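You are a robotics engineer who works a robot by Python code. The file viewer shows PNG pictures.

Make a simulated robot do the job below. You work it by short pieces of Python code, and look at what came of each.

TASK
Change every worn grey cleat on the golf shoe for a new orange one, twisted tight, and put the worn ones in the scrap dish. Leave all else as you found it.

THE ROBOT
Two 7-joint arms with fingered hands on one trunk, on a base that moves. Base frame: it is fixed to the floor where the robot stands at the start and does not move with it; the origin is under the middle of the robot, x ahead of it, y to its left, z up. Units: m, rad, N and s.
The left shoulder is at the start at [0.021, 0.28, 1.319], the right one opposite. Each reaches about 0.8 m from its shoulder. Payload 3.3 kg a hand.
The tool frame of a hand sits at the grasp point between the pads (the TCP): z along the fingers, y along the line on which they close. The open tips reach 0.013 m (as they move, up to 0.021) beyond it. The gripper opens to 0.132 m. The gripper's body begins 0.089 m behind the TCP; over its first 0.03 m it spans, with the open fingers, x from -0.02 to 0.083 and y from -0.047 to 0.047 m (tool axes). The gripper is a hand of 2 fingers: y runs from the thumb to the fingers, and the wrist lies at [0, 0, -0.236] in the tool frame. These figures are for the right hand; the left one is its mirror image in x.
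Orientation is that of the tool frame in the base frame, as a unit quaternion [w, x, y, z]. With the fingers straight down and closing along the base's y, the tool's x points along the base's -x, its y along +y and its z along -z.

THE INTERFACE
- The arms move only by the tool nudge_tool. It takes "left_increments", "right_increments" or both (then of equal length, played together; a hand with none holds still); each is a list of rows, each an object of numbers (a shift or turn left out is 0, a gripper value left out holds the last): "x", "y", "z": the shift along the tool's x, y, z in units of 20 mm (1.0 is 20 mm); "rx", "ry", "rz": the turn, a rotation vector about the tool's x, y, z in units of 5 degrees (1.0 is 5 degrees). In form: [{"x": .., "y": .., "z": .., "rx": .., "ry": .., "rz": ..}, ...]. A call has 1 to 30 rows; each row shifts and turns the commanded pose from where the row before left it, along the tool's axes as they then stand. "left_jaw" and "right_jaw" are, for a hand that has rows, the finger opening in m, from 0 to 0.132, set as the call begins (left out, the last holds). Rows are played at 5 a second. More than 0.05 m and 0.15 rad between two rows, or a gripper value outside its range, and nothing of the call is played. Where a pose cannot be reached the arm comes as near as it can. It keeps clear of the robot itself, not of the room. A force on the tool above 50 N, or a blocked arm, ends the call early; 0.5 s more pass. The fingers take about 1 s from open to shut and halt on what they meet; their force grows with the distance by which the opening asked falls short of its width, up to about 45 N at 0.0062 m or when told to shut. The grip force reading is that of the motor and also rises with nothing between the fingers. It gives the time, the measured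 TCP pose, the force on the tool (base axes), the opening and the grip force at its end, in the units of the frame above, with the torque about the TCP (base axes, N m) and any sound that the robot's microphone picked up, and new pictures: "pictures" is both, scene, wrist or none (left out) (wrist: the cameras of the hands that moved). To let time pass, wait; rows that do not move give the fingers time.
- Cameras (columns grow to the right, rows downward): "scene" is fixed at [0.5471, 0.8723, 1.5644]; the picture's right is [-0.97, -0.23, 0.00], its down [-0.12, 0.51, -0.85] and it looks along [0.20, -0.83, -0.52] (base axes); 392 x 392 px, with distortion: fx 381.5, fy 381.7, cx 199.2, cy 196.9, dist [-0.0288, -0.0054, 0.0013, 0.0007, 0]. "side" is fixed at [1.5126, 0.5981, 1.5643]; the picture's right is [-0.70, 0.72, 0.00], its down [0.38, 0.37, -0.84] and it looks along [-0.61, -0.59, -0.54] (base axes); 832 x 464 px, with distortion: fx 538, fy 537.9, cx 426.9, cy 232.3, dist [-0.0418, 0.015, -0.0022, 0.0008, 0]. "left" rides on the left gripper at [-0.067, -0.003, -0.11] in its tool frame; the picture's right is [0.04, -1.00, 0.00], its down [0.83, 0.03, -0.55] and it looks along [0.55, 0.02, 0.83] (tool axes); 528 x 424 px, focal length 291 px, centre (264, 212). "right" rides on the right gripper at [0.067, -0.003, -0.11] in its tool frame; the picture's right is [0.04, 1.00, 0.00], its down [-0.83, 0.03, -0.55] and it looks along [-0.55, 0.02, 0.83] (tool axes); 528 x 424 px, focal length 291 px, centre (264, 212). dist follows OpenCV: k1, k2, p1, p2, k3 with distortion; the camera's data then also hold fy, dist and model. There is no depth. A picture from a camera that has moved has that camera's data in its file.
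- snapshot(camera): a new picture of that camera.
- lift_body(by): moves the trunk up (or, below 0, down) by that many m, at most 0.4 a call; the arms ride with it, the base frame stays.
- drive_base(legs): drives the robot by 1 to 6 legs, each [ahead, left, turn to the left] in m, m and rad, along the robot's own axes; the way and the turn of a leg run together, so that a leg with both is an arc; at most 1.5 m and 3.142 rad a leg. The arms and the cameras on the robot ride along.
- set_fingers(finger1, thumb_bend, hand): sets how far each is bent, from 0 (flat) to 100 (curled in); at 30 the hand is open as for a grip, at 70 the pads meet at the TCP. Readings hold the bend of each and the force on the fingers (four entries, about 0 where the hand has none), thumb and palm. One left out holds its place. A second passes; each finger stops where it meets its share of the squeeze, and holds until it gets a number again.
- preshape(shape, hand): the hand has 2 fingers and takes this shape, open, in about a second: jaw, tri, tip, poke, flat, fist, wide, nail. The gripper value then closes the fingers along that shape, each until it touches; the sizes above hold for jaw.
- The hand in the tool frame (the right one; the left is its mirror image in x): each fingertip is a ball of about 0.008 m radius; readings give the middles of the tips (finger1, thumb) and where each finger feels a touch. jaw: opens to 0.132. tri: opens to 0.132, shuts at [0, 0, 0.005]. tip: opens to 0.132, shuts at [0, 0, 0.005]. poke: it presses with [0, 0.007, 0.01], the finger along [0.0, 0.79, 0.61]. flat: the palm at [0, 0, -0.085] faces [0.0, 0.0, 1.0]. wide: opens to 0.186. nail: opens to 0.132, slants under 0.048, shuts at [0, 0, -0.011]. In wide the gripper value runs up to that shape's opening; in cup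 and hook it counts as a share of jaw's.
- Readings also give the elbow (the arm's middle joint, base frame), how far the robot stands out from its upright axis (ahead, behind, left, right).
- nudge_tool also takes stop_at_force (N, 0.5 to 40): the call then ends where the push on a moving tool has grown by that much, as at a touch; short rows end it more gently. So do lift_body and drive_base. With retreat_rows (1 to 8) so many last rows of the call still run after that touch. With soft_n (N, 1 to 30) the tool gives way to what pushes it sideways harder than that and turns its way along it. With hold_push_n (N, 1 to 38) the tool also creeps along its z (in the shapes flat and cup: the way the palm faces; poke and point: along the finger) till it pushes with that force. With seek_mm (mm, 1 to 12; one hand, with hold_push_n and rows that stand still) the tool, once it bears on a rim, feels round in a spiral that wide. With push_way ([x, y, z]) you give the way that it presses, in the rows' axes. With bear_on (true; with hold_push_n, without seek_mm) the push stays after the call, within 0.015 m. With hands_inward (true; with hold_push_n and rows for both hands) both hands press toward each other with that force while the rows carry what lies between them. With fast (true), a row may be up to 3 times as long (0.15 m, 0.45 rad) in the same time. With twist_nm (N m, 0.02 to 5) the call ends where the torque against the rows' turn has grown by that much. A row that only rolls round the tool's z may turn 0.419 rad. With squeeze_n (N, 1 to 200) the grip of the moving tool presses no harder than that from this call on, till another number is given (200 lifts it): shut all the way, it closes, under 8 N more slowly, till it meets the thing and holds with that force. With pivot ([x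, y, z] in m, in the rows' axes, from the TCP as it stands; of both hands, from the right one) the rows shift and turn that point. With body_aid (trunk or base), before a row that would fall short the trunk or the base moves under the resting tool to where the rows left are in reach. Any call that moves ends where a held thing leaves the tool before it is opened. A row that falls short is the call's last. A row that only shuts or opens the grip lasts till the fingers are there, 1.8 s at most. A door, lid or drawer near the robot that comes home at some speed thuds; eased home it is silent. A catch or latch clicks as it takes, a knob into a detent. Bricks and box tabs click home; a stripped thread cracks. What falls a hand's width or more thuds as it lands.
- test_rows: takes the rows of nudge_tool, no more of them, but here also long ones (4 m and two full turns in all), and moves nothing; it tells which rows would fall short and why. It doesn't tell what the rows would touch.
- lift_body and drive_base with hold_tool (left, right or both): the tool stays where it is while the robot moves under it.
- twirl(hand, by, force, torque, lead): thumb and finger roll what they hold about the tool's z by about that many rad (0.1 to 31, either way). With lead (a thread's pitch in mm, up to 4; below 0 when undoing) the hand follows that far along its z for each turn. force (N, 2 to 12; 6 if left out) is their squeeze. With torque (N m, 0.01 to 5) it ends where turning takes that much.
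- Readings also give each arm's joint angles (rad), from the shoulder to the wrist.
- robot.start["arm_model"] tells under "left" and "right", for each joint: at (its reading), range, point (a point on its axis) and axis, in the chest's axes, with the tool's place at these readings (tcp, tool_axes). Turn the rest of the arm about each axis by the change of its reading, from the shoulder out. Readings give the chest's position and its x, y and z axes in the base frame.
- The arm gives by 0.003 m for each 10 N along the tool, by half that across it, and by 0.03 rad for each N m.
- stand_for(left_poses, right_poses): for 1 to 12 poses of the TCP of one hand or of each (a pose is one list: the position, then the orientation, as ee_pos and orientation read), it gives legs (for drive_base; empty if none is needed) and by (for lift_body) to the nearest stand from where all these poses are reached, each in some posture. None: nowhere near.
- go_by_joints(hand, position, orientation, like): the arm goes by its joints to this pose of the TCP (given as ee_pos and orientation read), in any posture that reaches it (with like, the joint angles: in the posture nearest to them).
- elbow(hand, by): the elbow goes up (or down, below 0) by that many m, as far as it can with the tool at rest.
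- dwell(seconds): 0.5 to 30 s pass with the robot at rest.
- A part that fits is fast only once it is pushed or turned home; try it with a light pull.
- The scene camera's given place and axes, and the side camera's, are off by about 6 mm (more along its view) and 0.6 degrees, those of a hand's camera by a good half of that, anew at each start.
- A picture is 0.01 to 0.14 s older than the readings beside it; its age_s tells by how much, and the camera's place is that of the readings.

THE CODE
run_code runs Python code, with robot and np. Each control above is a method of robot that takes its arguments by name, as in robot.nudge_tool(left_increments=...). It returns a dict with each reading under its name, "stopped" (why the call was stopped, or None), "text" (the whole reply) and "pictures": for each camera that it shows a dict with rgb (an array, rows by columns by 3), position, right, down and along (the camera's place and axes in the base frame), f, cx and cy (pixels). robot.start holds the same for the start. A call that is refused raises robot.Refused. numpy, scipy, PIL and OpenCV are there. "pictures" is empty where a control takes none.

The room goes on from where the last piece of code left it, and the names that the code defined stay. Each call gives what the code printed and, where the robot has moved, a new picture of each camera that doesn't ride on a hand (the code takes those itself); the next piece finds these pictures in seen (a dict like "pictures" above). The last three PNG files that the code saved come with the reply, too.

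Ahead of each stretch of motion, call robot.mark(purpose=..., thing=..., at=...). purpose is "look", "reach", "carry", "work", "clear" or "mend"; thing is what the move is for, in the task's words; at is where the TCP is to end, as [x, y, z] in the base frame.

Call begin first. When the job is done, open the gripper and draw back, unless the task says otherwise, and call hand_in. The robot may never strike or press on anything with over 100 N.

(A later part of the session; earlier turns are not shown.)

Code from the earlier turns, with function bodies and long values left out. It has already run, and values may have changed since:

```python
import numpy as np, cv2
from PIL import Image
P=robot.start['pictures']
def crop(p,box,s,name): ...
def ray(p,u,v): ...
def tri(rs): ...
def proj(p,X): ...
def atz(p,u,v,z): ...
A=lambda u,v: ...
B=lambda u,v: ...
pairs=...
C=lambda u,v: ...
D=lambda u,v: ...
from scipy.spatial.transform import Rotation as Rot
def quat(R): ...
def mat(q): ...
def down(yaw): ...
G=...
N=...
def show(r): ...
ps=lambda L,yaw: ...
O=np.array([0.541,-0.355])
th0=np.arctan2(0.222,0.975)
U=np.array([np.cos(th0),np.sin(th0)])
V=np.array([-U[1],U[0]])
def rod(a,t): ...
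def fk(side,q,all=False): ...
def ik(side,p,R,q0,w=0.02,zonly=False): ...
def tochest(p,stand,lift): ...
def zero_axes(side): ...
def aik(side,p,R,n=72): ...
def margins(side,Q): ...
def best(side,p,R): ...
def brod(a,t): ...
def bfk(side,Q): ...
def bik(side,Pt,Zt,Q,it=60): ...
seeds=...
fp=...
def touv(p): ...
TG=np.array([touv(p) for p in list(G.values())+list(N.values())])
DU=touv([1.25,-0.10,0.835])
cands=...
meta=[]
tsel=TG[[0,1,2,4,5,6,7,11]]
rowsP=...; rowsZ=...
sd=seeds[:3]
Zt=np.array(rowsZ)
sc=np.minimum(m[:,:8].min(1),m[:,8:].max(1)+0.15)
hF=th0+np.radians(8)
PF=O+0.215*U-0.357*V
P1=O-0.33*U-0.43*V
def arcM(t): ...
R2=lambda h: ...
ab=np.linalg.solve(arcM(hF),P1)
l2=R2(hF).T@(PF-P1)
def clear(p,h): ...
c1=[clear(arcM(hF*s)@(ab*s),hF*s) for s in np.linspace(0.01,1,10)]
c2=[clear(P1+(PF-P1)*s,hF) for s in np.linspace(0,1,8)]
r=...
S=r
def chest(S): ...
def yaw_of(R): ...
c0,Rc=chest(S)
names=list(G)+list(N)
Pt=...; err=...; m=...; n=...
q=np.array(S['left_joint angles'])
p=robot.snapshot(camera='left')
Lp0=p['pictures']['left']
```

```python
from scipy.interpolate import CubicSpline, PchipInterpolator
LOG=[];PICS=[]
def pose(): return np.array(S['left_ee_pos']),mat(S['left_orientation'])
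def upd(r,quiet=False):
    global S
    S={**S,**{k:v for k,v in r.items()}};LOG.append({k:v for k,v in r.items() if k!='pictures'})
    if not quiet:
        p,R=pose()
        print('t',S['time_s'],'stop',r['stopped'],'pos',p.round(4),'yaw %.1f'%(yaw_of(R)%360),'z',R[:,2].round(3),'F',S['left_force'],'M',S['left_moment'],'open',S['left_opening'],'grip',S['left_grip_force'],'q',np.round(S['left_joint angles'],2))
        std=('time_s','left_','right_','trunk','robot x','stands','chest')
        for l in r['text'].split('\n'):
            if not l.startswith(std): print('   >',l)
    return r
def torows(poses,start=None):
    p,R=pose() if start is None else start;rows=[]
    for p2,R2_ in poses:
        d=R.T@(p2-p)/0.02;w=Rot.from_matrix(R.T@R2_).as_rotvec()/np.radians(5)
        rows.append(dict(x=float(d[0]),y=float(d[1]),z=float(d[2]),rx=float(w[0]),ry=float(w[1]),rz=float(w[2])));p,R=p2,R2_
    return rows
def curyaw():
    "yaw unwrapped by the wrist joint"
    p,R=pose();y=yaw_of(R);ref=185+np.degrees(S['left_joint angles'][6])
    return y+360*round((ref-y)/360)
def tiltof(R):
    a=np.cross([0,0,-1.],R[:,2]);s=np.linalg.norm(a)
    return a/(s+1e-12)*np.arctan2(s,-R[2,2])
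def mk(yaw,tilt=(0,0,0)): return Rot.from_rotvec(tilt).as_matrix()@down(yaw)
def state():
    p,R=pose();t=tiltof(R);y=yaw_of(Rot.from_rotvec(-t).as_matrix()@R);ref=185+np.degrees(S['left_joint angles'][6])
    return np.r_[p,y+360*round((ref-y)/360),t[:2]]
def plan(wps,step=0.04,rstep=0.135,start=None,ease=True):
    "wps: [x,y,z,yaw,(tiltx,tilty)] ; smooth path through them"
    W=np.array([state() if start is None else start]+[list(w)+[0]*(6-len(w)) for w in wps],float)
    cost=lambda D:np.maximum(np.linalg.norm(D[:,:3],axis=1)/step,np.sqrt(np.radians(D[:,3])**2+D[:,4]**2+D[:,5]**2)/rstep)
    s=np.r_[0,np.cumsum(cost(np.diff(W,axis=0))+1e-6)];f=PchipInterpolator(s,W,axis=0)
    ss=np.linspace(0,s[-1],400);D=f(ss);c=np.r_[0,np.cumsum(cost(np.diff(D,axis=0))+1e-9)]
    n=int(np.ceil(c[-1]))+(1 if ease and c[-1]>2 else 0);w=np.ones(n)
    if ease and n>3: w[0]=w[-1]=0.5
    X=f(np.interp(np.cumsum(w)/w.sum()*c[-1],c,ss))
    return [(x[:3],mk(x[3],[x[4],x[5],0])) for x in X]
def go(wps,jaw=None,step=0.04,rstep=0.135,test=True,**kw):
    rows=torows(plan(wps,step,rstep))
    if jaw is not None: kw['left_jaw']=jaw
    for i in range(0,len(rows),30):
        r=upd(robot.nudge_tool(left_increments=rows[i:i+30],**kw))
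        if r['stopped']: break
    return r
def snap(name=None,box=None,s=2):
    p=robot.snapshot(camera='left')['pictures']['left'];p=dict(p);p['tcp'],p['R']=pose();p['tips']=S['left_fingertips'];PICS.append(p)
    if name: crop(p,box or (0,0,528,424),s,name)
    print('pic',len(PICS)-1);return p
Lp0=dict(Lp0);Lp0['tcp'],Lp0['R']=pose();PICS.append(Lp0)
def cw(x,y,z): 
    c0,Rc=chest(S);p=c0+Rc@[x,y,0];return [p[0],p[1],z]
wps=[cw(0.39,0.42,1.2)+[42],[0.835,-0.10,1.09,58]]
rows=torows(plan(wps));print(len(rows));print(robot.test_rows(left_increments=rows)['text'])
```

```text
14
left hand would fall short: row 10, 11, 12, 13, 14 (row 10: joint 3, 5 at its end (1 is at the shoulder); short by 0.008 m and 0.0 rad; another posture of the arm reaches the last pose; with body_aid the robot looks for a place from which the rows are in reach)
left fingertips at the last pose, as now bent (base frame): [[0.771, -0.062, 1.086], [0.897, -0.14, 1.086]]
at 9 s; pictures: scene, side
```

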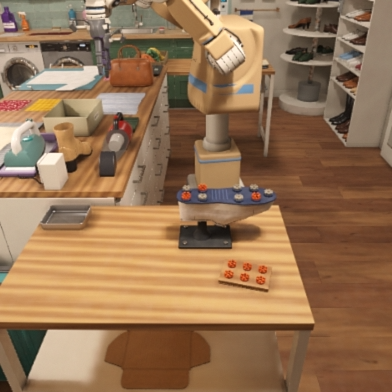

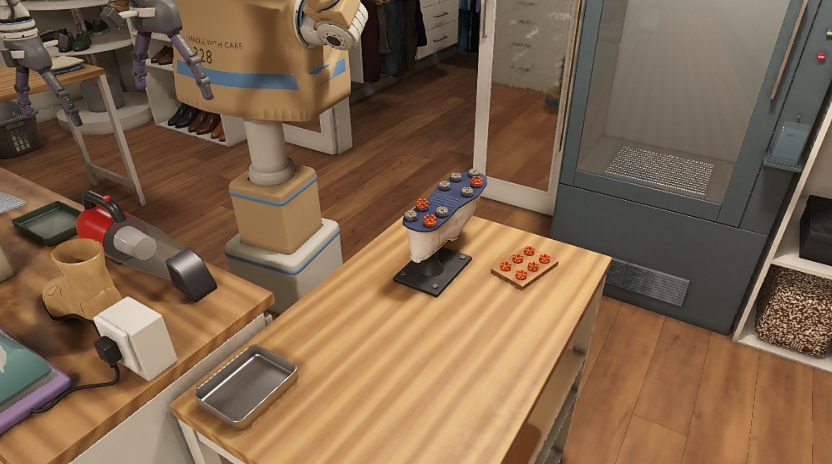

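```python
for wps in ([cw(0.45,0.42,1.12)+[42],cw(0.32,0.62,1.07)+[55],[0.835,-0.10,1.06,58]],
            [cw(0.47,0.35,1.1)+[42],cw(0.38,0.58,1.04)+[55],cw(0.25,0.65,1.04)+[58],[0.835,-0.10,1.04,58]]):
    rows=torows(plan(wps));print(len(rows));print(robot.test_rows(left_increments=rows)['text'])
c0,Rc=chest(S)
def solve(p,yaw,seed,tilt=(0,0,0)):
    c0,Rc=chest(S);R=mk(yaw,tilt)
    Q,err,m,el=bik('left',(Rc.T@(np.array(p)-c0))[None],(Rc.T@R[:,2])[None],np.array([seed],float))
    q=Q[0];q[6]=0;Rq=Rc@fk('left',q)[1];a=Rot.from_matrix(Rq.T@R).as_rotvec()[2];q[6]=-a
    return q,err[0],m[0]
qh,e,m=solve([0.835,-0.10,1.07],58,[0.23,2.03,-0.65,2.24,-0.99,0.12,0]);print(qh.round(2),e,m,yaw_of(Rc@fk('left',qh)[1]))
qa=np.array(S['left_joint angles'])
for s in np.linspace(0,1,9):
    p,R,pts=fk('left',qa+(qh-qa)*s,True);print((Rc@p+c0).round(3),(Rc@R[:,2]).round(2),(Rc@pts[3]+c0).round(2))
```

```text
19
left hand would fall short: row 15, 16, 17, 18, 19 (row 15: joint 3, 5 at its end (1 is at the shoulder); short by 0.008 m and 0.0 rad; another posture of the arm reaches the last pose; with body_aid the robot looks for a place from which the rows are in reach)
left fingertips at the last pose, as now bent (base frame): [[0.77, -0.062, 1.056], [0.897, -0.14, 1.056]]
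22
left hand would fall short: row 18, 19, 20, 21, 22 (row 18: joint 3, 5 at its end (1 is at the shoulder); short by 0.027 m and 0.0 rad; another posture of the arm reaches the last pose; with body_aid the robot looks for a place from which the rows are in reach)
left fingertips at the last pose, as now bent (base frame): [[0.771, -0.061, 1.035], [0.897, -0.14, 1.036]]
[ 0.17  2.17 -0.53  2.19 -0.97  0.3  -2.  ] 7.062262862822413e-06 0.3281558070748294 57.99836928504836
[ 1.168 -0.331  1.287] [ 0.  0. -1.] [ 0.95 -0.35  1.53]
[ 1.144 -0.343  1.188] [-0.16 -0.31 -0.94] [ 0.97 -0.26  1.47]
[ 1.112 -0.354  1.12 ] [-0.2  -0.56 -0.8 ] [ 0.95 -0.19  1.4 ]
[ 1.079 -0.347  1.074] [-0.11 -0.73 -0.67] [ 0.9  -0.14  1.32]
[ 1.041 -0.316  1.038] [ 0.04 -0.78 -0.62] [ 0.82 -0.11  1.28]
[ 0.99  -0.263  1.013] [ 0.19 -0.71 -0.68] [ 0.73 -0.1   1.28]
[ 0.927 -0.2    1.008] [ 0.24 -0.53 -0.82] [ 0.67 -0.11  1.32]
[ 0.868 -0.141  1.029] [ 0.16 -0.27 -0.95] [ 0.64 -0.13  1.39]
[ 0.835 -0.1    1.07 ] [ 0. -0. -1.] [ 0.66 -0.16  1.47]
at 9 s; pictures: scene, side
```

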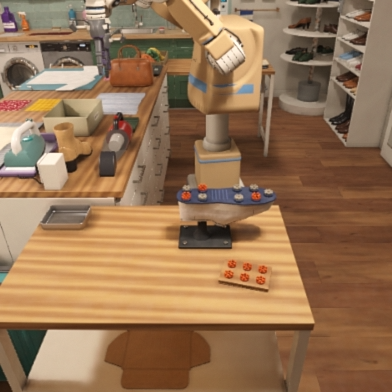

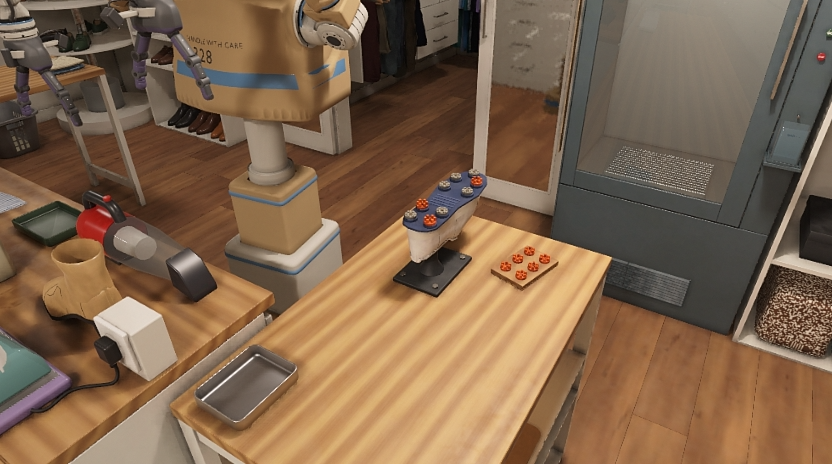

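```python
for tgt in ([0.91,-0.09,1.13],[0.88,-0.08,1.13],[0.90,-0.07,1.11]):
    qh,e,m=solve(tgt,58,[0.23,2.03,-0.65,2.24,-0.99,0.12,0]);print(qh.round(2),e,m)
    for s in np.linspace(0,1,7)[2:]:
        p,R,pts=fk('left',qa+(qh-qa)*s,True);print('   ',(Rc@p+c0).round(3),(Rc@R[:,2]).round(2),(Rc@pts[3]+c0).round(2))
```

```text
[-0.12  2.26 -0.08  1.98 -1.06  0.53 -1.93] 7.062262862888882e-06 0.30626238275183093
    [ 1.102 -0.364  1.111] [-0.1  -0.8  -0.59] [ 0.91 -0.15  1.33]
    [ 1.056 -0.297  1.07 ] [ 0.17 -0.85 -0.49] [ 0.8  -0.11  1.27]
    [ 0.978 -0.198  1.051] [ 0.35 -0.67 -0.66] [ 0.69 -0.11  1.3 ]
    [ 0.908 -0.115  1.083] [ 0.26 -0.34 -0.9 ] [ 0.65 -0.13  1.4 ]
    [ 0.91 -0.09  1.13] [ 0. -0. -1.] [ 0.72 -0.16  1.5 ]
[ 0.    2.26 -0.23  2.   -1.06  0.52 -2.01] 7.0622628627555715e-06 0.3100536668202394
    [ 1.1   -0.357  1.11 ] [-0.11 -0.78 -0.62] [ 0.91 -0.15  1.33]
    [ 1.052 -0.297  1.068] [ 0.14 -0.84 -0.52] [ 0.8  -0.11  1.27]
    [ 0.975 -0.204  1.047] [ 0.33 -0.68 -0.66] [ 0.69 -0.11  1.3 ]
    [ 0.896 -0.119  1.075] [ 0.26 -0.36 -0.9 ] [ 0.64 -0.13  1.39]
    [ 0.88 -0.08  1.13] [ 0. -0. -1.] [ 0.7  -0.17  1.5 ]
[-0.14  2.23 -0.15  1.93 -1.02  0.49 -2.  ] 7.062262862822476e-06 0.3405487448763962
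    [ 1.104 -0.361  1.099] [-0.1  -0.79 -0.6 ] [ 0.91 -0.15  1.32]
    [ 1.056 -0.296  1.052] [ 0.16 -0.84 -0.51] [ 0.8  -0.11  1.26]
    [ 0.975 -0.196  1.028] [ 0.34 -0.66 -0.67] [ 0.69 -0.11  1.29]
    [ 0.899 -0.105  1.058] [ 0.25 -0.34 -0.91] [ 0.65 -0.13  1.39]
    [ 0.9  -0.07  1.11] [ 0. -0. -1.] [ 0.72 -0.15  1.49]
at 9 s; pictures: none, as the robot has not moved
```

```python
tgt=[0.90,-0.085,1.13];qh,e,m=solve(tgt,58,[0.23,2.03,-0.65,2.24,-0.99,0.12,0])
robot.mark(purpose='reach',thing='worn grey cleat at the heel',at=[0.824,-0.115,0.98])
upd(robot.go_by_joints(hand='left',position=tgt,orientation=[float(a) for a in quat(down(58))],like=[float(a) for a in qh]))
upd(robot.preshape(shape='tip',hand='left'));print(S['left_fingertips'],S['left_bend'])
snap('a.png')
```

```text
t 14.1 stop None pos [ 0.9005 -0.0858  1.1297] yaw 58.0 z [-0.002 -0.001 -1.   ] F [0.5, -0.2, 0.4] M [0.01, -0.02, 0.0] open 0.1319 grip 0.1 q [-0.06  2.25 -0.12  2.   -1.08  0.52 -1.96]
t 15.0 stop None pos [ 0.9005 -0.0855  1.1297] yaw 58.2 z [-0.001 -0.003 -1.   ] F [0.2, -0.7, -0.2] M [-0.02, 0.0, -0.01] open 0.1319 grip 0.1 q [-0.07  2.25 -0.12  2.   -1.08  0.53 -1.96]
[[0.0005, 0.0742, 0.0061], [0.0001, -0.0748, 0.0054]] [30.0, 30.0]
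pic 1
at 15 s; pictures: scene, side, a.png
```

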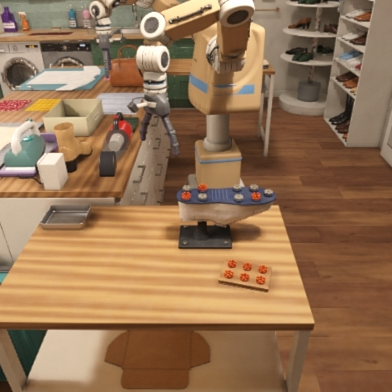

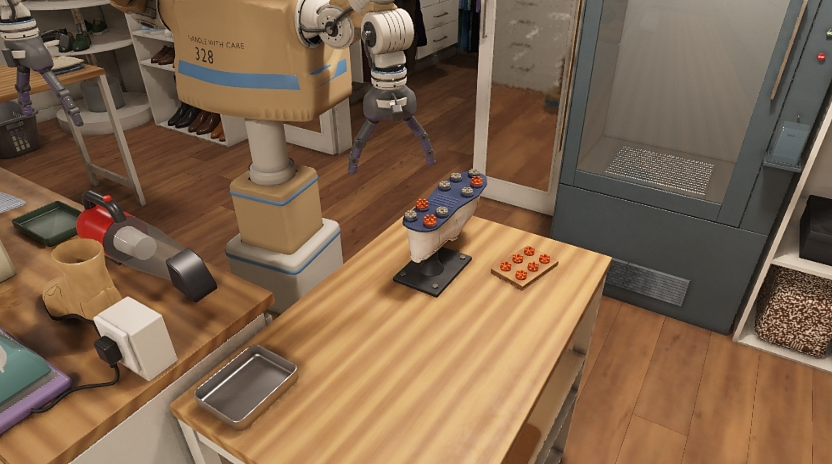

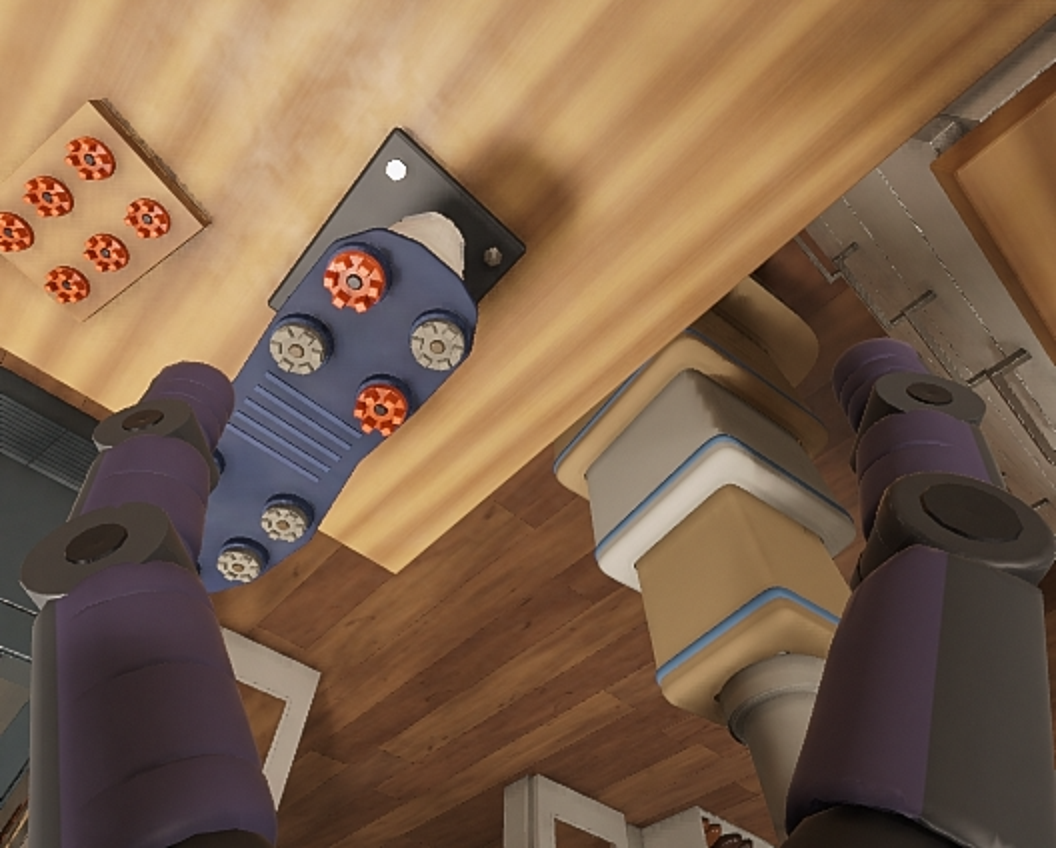

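```python
p1=PICS[1]
for k,uv in {'g1':(438,345),'g2':(298,350),'o1':(354,283),'o2':(381,409),'g3':(284,521),'g5':(240,566)}.items():
    print(k,atz(p1,uv[0]/2-.25,uv[1]/2-.25,0.976).round(4))
wps=[[0.824,-0.115,1.025,58]]
print(robot.test_rows(left_increments=torows(plan(wps)))['text'])
go(wps,jaw=0.045)
print(S['left_fingertips'],S['left_bend'])
snap('a.png');crop(PICS[-1],(150,60,380,290),4,'b.png')
```

```text
g1 [ 0.829  -0.1091  0.976 ]
g2 [ 0.7694 -0.0718  0.976 ]
o1 [ 0.8168 -0.0622  0.976 ]
o2 [ 0.7801 -0.1212  0.976 ]
g3 [ 0.6764 -0.1481  0.976 ]
g5 [ 0.6232 -0.1594  0.976 ]
every row is in reach
left fingertips at the last pose, as now bent (base frame): [[0.761, -0.074, 1.02], [0.887, -0.154, 1.02]]
t 16.4 stop None pos [ 0.8245 -0.1132  1.0253] yaw 57.9 z [ 0.001 -0.002 -1.   ] F [-0.1, 0.1, -0.4] M [-0.02, 0.01, -0.01] open 0.0609 grip 0.0 q [ 0.19  2.07 -0.64  2.26 -0.94  0.13 -1.98]
   > left joints allow a turn about the tool's z of: [1.047, -4.887]
[[-0.0001, 0.0325, 0.0058], [0.0004, -0.0435, 0.0046]] [55.0, 47.0]
pic 2
at 17 s; pictures: scene, side, a.png, b.png
```

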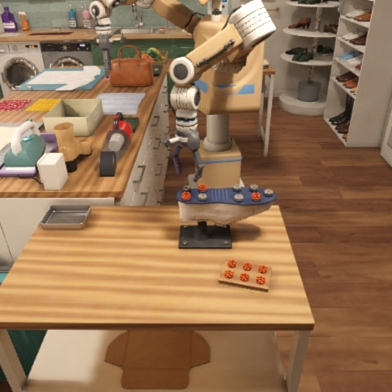

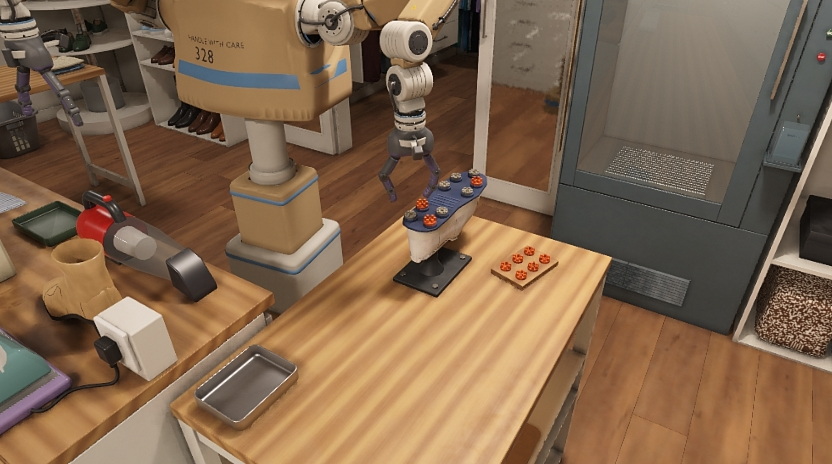

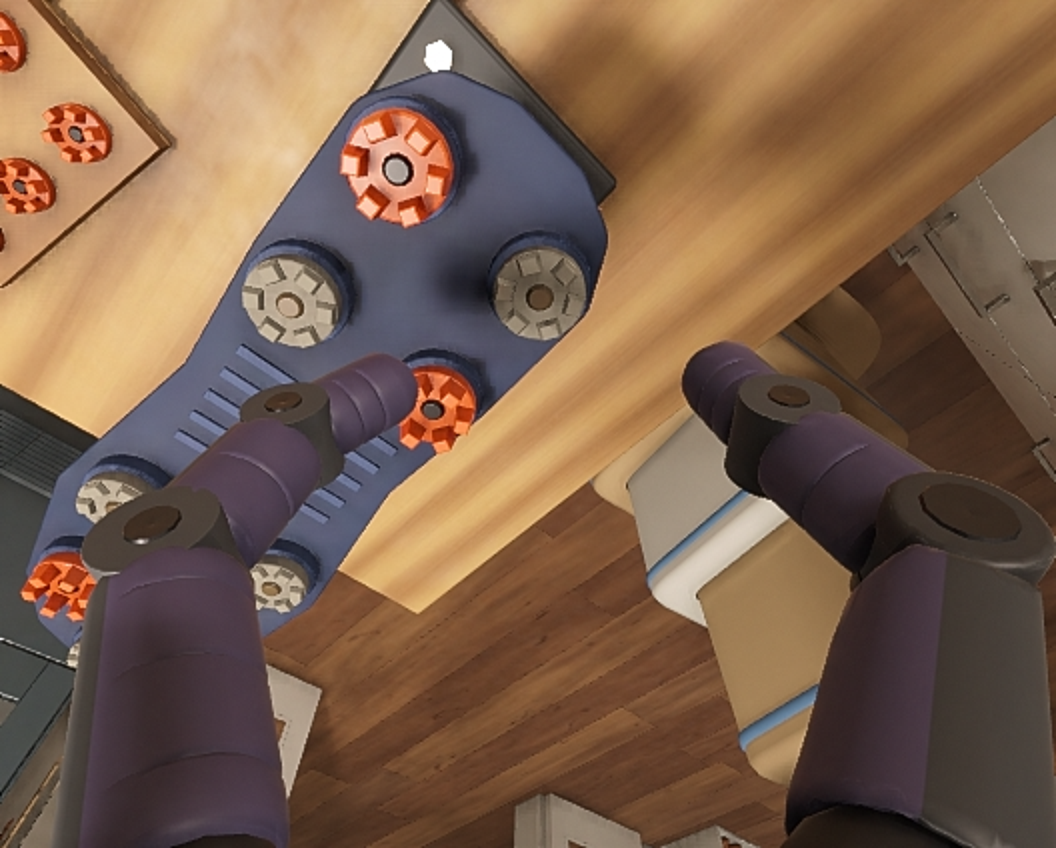

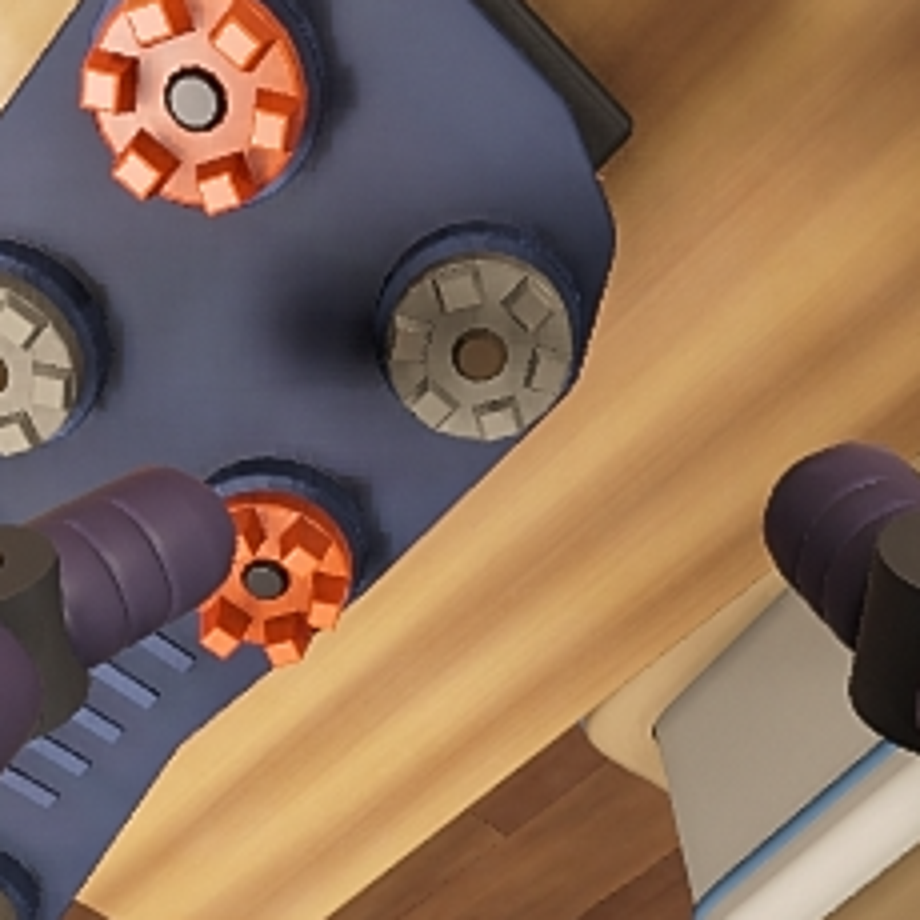

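```python
upd(robot.dwell(seconds=0.5));print(S['left_fingertips'],S['left_bend'],S['left_finger forces'])
p=snap('a.png')
def tipsW(p): return np.array([p['tcp']+p['R']@np.array(t) for t in p['tips']])
for i in(1,2,3):
    p=PICS[i];print(i,proj(p,tipsW(p)).round(1),'cam in tool',(p['R'].T@(p['position']-p['tcp'])).round(4),(p['R'].T@p['along']).round(4),(p['R'].T@p['right']).round(4))
def overlay(p,pts,box,s,name,circ=()):
    im=np.array(Image.fromarray(p['rgb']).crop(box).resize(((box[2]-box[0])*s,(box[3]-box[1])*s),Image.BICUBIC))
    for X in pts:
        u,v=(proj(p,X)[0]-box[:2]+0.5)*s;cv2.drawMarker(im,(int(u),int(v)),(0,255,0),cv2.MARKER_CROSS,10,1)
    for C_ in circ:
        for u,v in (proj(p,C_)-box[:2]+0.5)*s: cv2.circle(im,(int(u),int(v)),1,(0,255,0),-1)
    if name: Image.fromarray(im).save(name)
    return im
def ballsil(p,X,r=0.008):
    d=X-p['position'];d/=np.linalg.norm(d);a=np.cross(d,[0,0,1]);a/=np.linalg.norm(a);b=np.cross(d,a);t=np.linspace(0,2*np.pi,36)[:,None]
    return X+r*(np.cos(t)*a+np.sin(t)*b)
p=PICS[3];overlay(p,tipsW(p),(140,140,420,250),5,'b.png',[ballsil(p,X) for X in tipsW(p)])
p=PICS[1];overlay(p,tipsW(p),(50,140,490,250),3,'c.png',[ballsil(p,X) for X in tipsW(p)]);
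```

```text
t 17.2 stop None pos [ 0.8245 -0.113   1.0256] yaw 58.2 z [-0.001 -0.003 -1.   ] F [0.5, -0.4, -0.3] M [0.01, 0.03, -0.02] open 0.0432 grip 0.1 q [ 0.19  2.07 -0.64  2.25 -0.94  0.13 -1.98]
[[-0.0002, 0.0289, 0.0049], [-0.0003, -0.0319, 0.0042]] [57.0, 57.0] [0.1, 0.0, 0.0, 0.0, 0.0, 0.1]
pic 3
1 [[106.4 201.9]
 [431.4 190.2]] cam in tool [-0.067  -0.0022 -0.1094] [0.5504 0.0241 0.8347] [ 4.230e-02 -9.991e-01  9.000e-04]
2 [[191.7 193.6]
 [358.3 190.3]] cam in tool [-0.0657 -0.0033 -0.1104] [0.5527 0.0209 0.8332] [ 3.820e-02 -9.992e-01 -3.000e-04]
3 [[199.3 194.4]
 [333.2 190. ]] cam in tool [-0.0654 -0.0034 -0.1104] [0.5511 0.0227 0.8342] [ 4.220e-02 -9.991e-01 -7.000e-04]
at 17 s; pictures: scene, side, a.png, b.png, c.png
```

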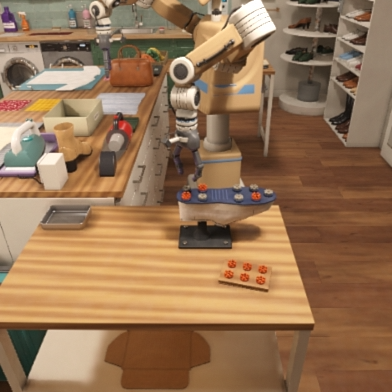

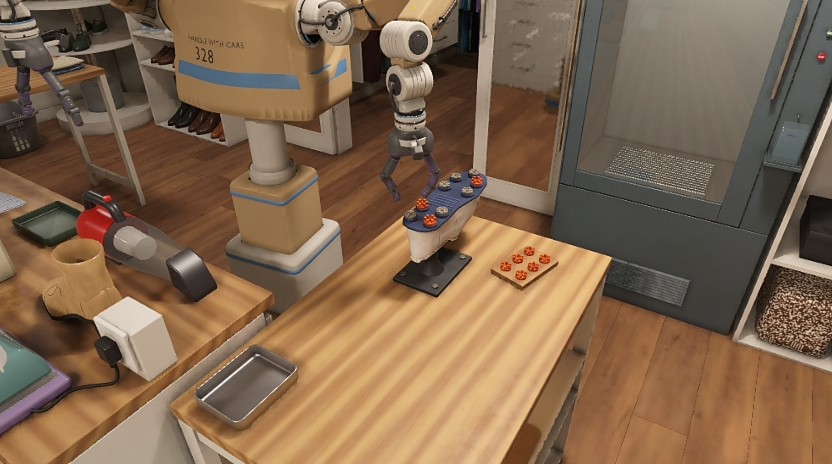

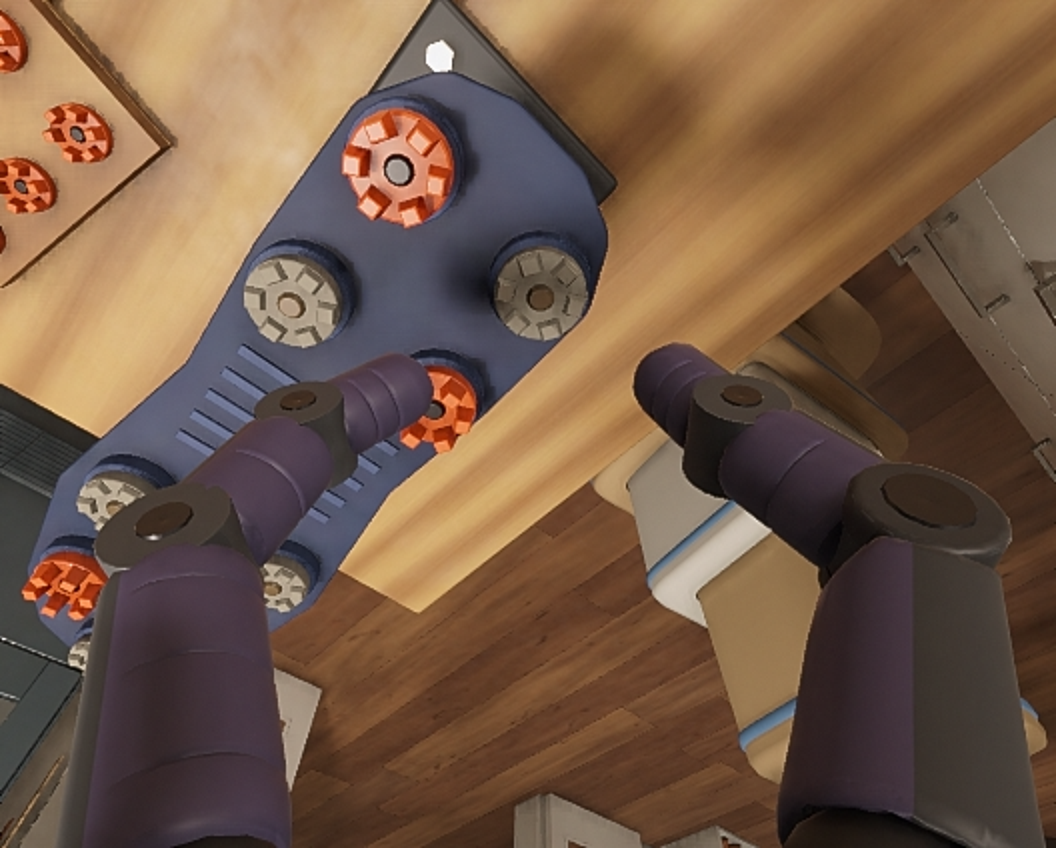

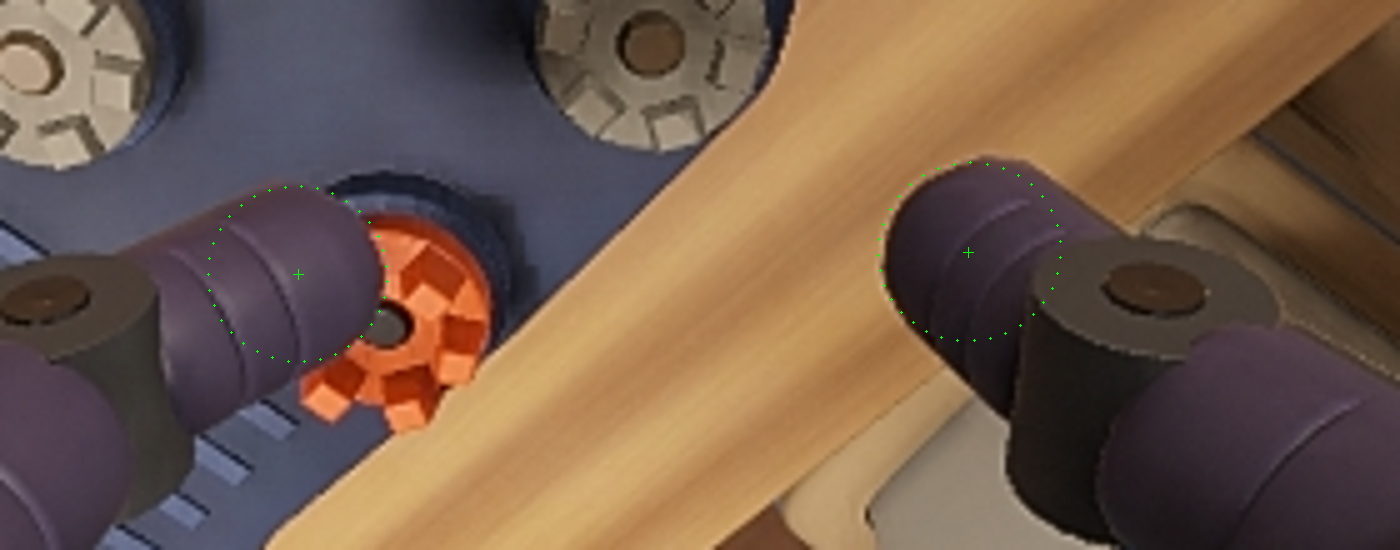

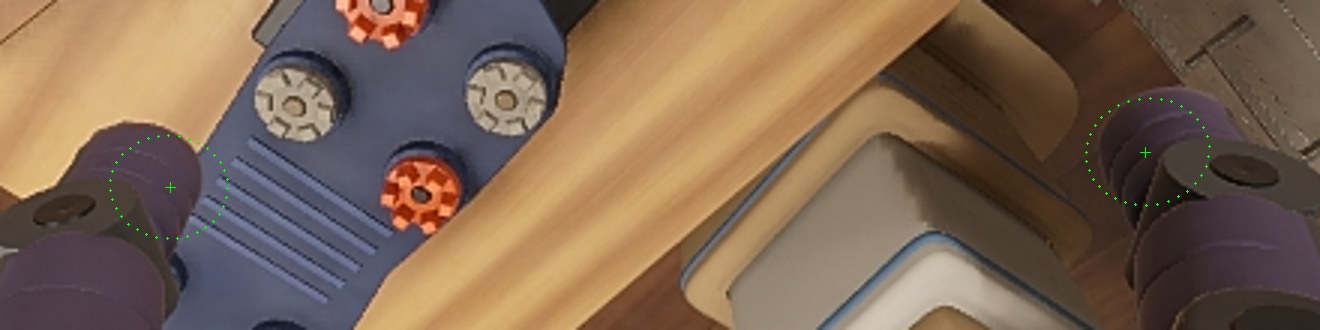

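```python
from scipy.ndimage import map_coordinates, gaussian_filter
from scipy.optimize import minimize
def samp(p,X,img=None):
    uv=proj(p,X.reshape(-1,3));img=p['rgb'].astype(float) if img is None else img
    return np.stack([map_coordinates(img[:,:,c],[uv[:,1],uv[:,0]],order=1,mode='nearest') for c in range(3)],1).reshape(*X.shape[:-1],3)
def rect(p,X,half=0.02,n=320):
    g=np.linspace(-half,half,n);XX,YY=np.meshgrid(g,-g)
    uv=proj(p,np.stack([XX+X[0],YY+X[1],0*XX+X[2]],-1).reshape(-1,3)).reshape(n,n,2).astype(np.float32)
    return cv2.remap(p['rgb'],uv[...,0],uv[...,1],cv2.INTER_CUBIC)
TH=np.linspace(0,2*np.pi,48,endpoint=False)
def ringscore(p,X,r,dr,img):
    e=np.c_[np.cos(TH),np.sin(TH),0*TH];a=samp(p,np.stack([X+e*(r-dr),X+e*(r+dr)]),img)
    return np.sqrt(np.linalg.norm(a[0]-a[1],axis=1)+1).mean()
def findring(p,X,r=0.003,span=0.003,rs=None):
    img=p['rgb'].astype(float);X=np.array(X,float);px=np.linalg.norm(X-p['position'])/p['f'];dr=0.7*px
    g=np.arange(-span,span+1e-6,max(px*0.7,span/6));best=max((ringscore(p,X+[a,b,0],r,dr,img),a,b) for a in g for b in g)
    res=minimize(lambda v:-ringscore(p,X+[v[0]*1e-3,v[1]*1e-3,0],r,dr,img),[best[1]*1e3,best[2]*1e3],method='Nelder-Mead',options=dict(xatol=0.02,fatol=1e-3,initial_simplex=np.array([best[1],best[2]])*1e3+np.array([[0,0],[.3,0],[0,.3]])))
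    return X+[res.x[0]*1e-3,res.x[1]*1e-3,0],-res.fun
hand={1:{'g1':(438,345),'g2':(298,350),'o1':(354,283),'o2':(381,409),'g3':(284,521),'n4':(90,160),'n1':(148,218),'n2':(105,252)},
      2:{'g1':(540,297),'g2':(289,305),'o1':(397,170),'o2':(432,410),'g3':(272,589),'n1':(76,134),'n2':(20,187)}}
for k in hand[2]:
    X,e=tri([ray(PICS[i],hand[i][k][0]/2-.5,hand[i][k][1]/2-.5) for i in(1,2)]);print(k,X.round(4),np.round(e,4))
tiles=[]
for k in('g1','g2','o1'):
    X,e=tri([ray(PICS[i],hand[i][k][0]/2-.5,hand[i][k][1]/2-.5) for i in(1,2)])
    tiles.append(np.hstack([rect(PICS[i],X) for i in(1,2,3)]))
Image.fromarray(np.vstack(tiles)).save('a.png')
```

```text
g1 [ 0.8321 -0.1078  0.9846] [0.0015 0.0015]
g2 [ 0.7562 -0.075   0.955 ] [0.0002 0.0002]
o1 [ 0.8196 -0.0623  0.9809] [0.0011 0.0011]
o2 [ 0.7921 -0.1144  0.9977] [0.0013 0.0013]
g3 [ 0.711  -0.1333  1.0098] [0.0011 0.0011]
n1 [0.6514 0.0361 0.8094] [0.0003 0.0003]
n2 [0.6    0.0396 0.8044] [0.0004 0.0004]
at 17 s; pictures: a.png
```

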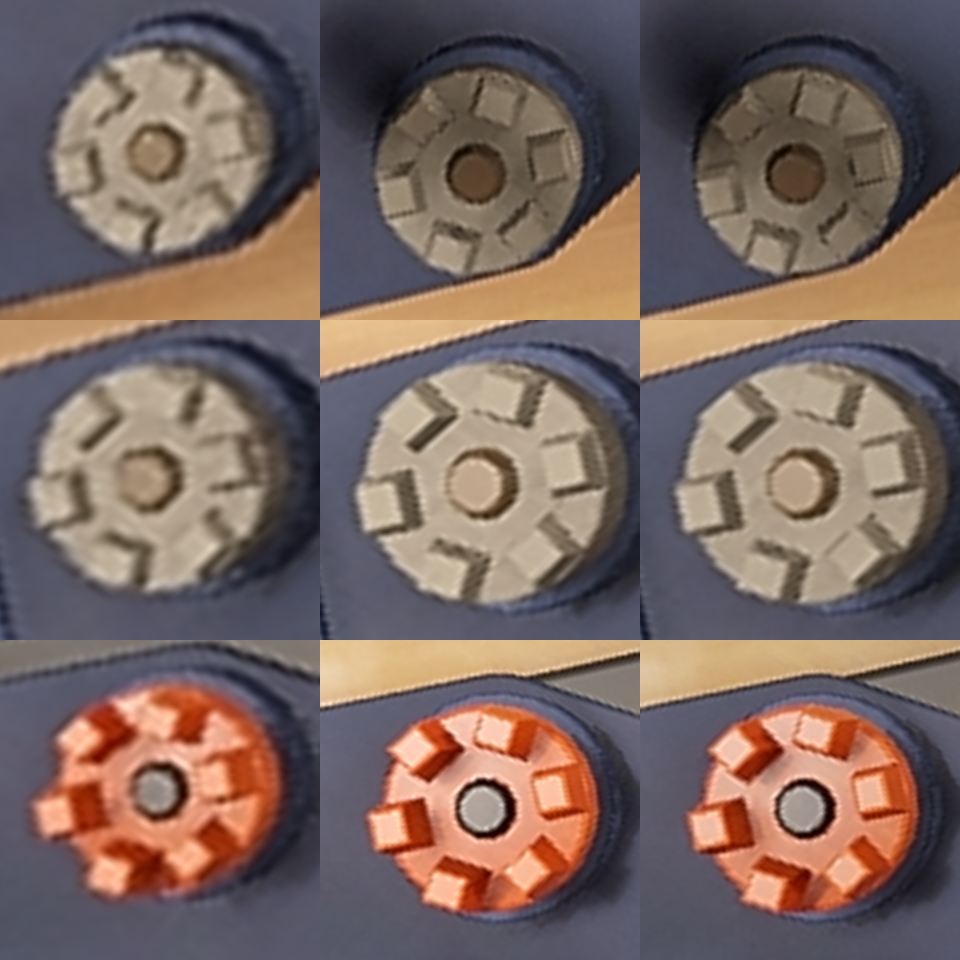

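```python
FIX={'scene':P['scene'],'side':P['side'],'right':P['right']}
OBS=[]  # (cam key, point name, u, v, sigma)
for k in list(G)+list(N)+['o1','o2','o3']:
    a,b=pairs[k];OBS+=[('scene',k,*A(*a),0.7),('side',k,*B(*b),0.7),('right',k,R[k][0]/2-.5,R[k][1]/2-.5,0.7)] if isinstance(R,dict) else []
print(len(OBS))
RR={'g6':(527,401),'g5':(498,457),'o3':(578,446),'g3':(511,511),'g4':(590,500),'o2':(541,606),'g2':(599,597),'g1':(551,638),'o1':(605,633),'n3':(727,304),'n6':(777,308),'n2':(713,350),'n5':(762,354),'n1':(702,392),'n4':(748,396)}
OBS=[]
for k in RR:
    a,b=pairs[k];OBS+=[('scene',k,*A(*a),1.0),('side',k,*B(*b),1.0),('right',k,RR[k][0]/2-.5,RR[k][1]/2-.5,0.7)]
hand[1].update({'g5':(240,566),'n5':(48,197),'n3':(66,285),'n6':(13,232)});hand[0]={'g3':(212,578),'g5':(221,609),'n4':(75,446),'n5':(75,472)};hand[3]={k:(u+1,v) for k,(u,v) in hand[2].items() if k not in('o2',)}
tiles=[]
for i in(1,2,3):
    for k,(u,v) in hand[i].items():
        z=0.977 if k[0] in'go' else 0.818
        X=atz(PICS[i],u/2-.5,v/2-.5,z);X2,sc=findring(PICS[i],X,r=0.0033,span=0.001)
        uv=proj(PICS[i],X2)[0];OBS.append((i,k,*uv,0.4));t=rect(PICS[i],X2,0.016,128);cv2.circle(t,(64,64),13,(0,255,0),1);cv2.putText(t,f'{i}{k}',(0,12),0,0.5,(255,255,255));tiles.append(t)
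def sheet(tiles,name,nc=8):
    while len(tiles)%nc: tiles=tiles+[tiles[0]*0]
    Image.fromarray(np.vstack([np.hstack(tiles[i:i+nc]) for i in range(0,len(tiles),nc)])).save(name)
sheet(tiles,'a.png')
crop(PICS[0],(0,190,140,330),7,'b.png')
sc_=robot.snapshot(camera='scene')['pictures']['scene'];sd_=robot.snapshot(camera='side')['pictures']['side']
tw=tipsW(PICS[3])
a=overlay(sc_,tw,(155,135,235,215),8,None,[ballsil(sc_,X) for X in tw]);b=overlay(sd_,tw,(375,150,455,230),8,None,[ballsil(sd_,X) for X in tw])
Image.fromarray(np.hstack([a,b])).save('c.png')
```

```text
0
at 17 s; pictures: a.png, b.png, c.png
```

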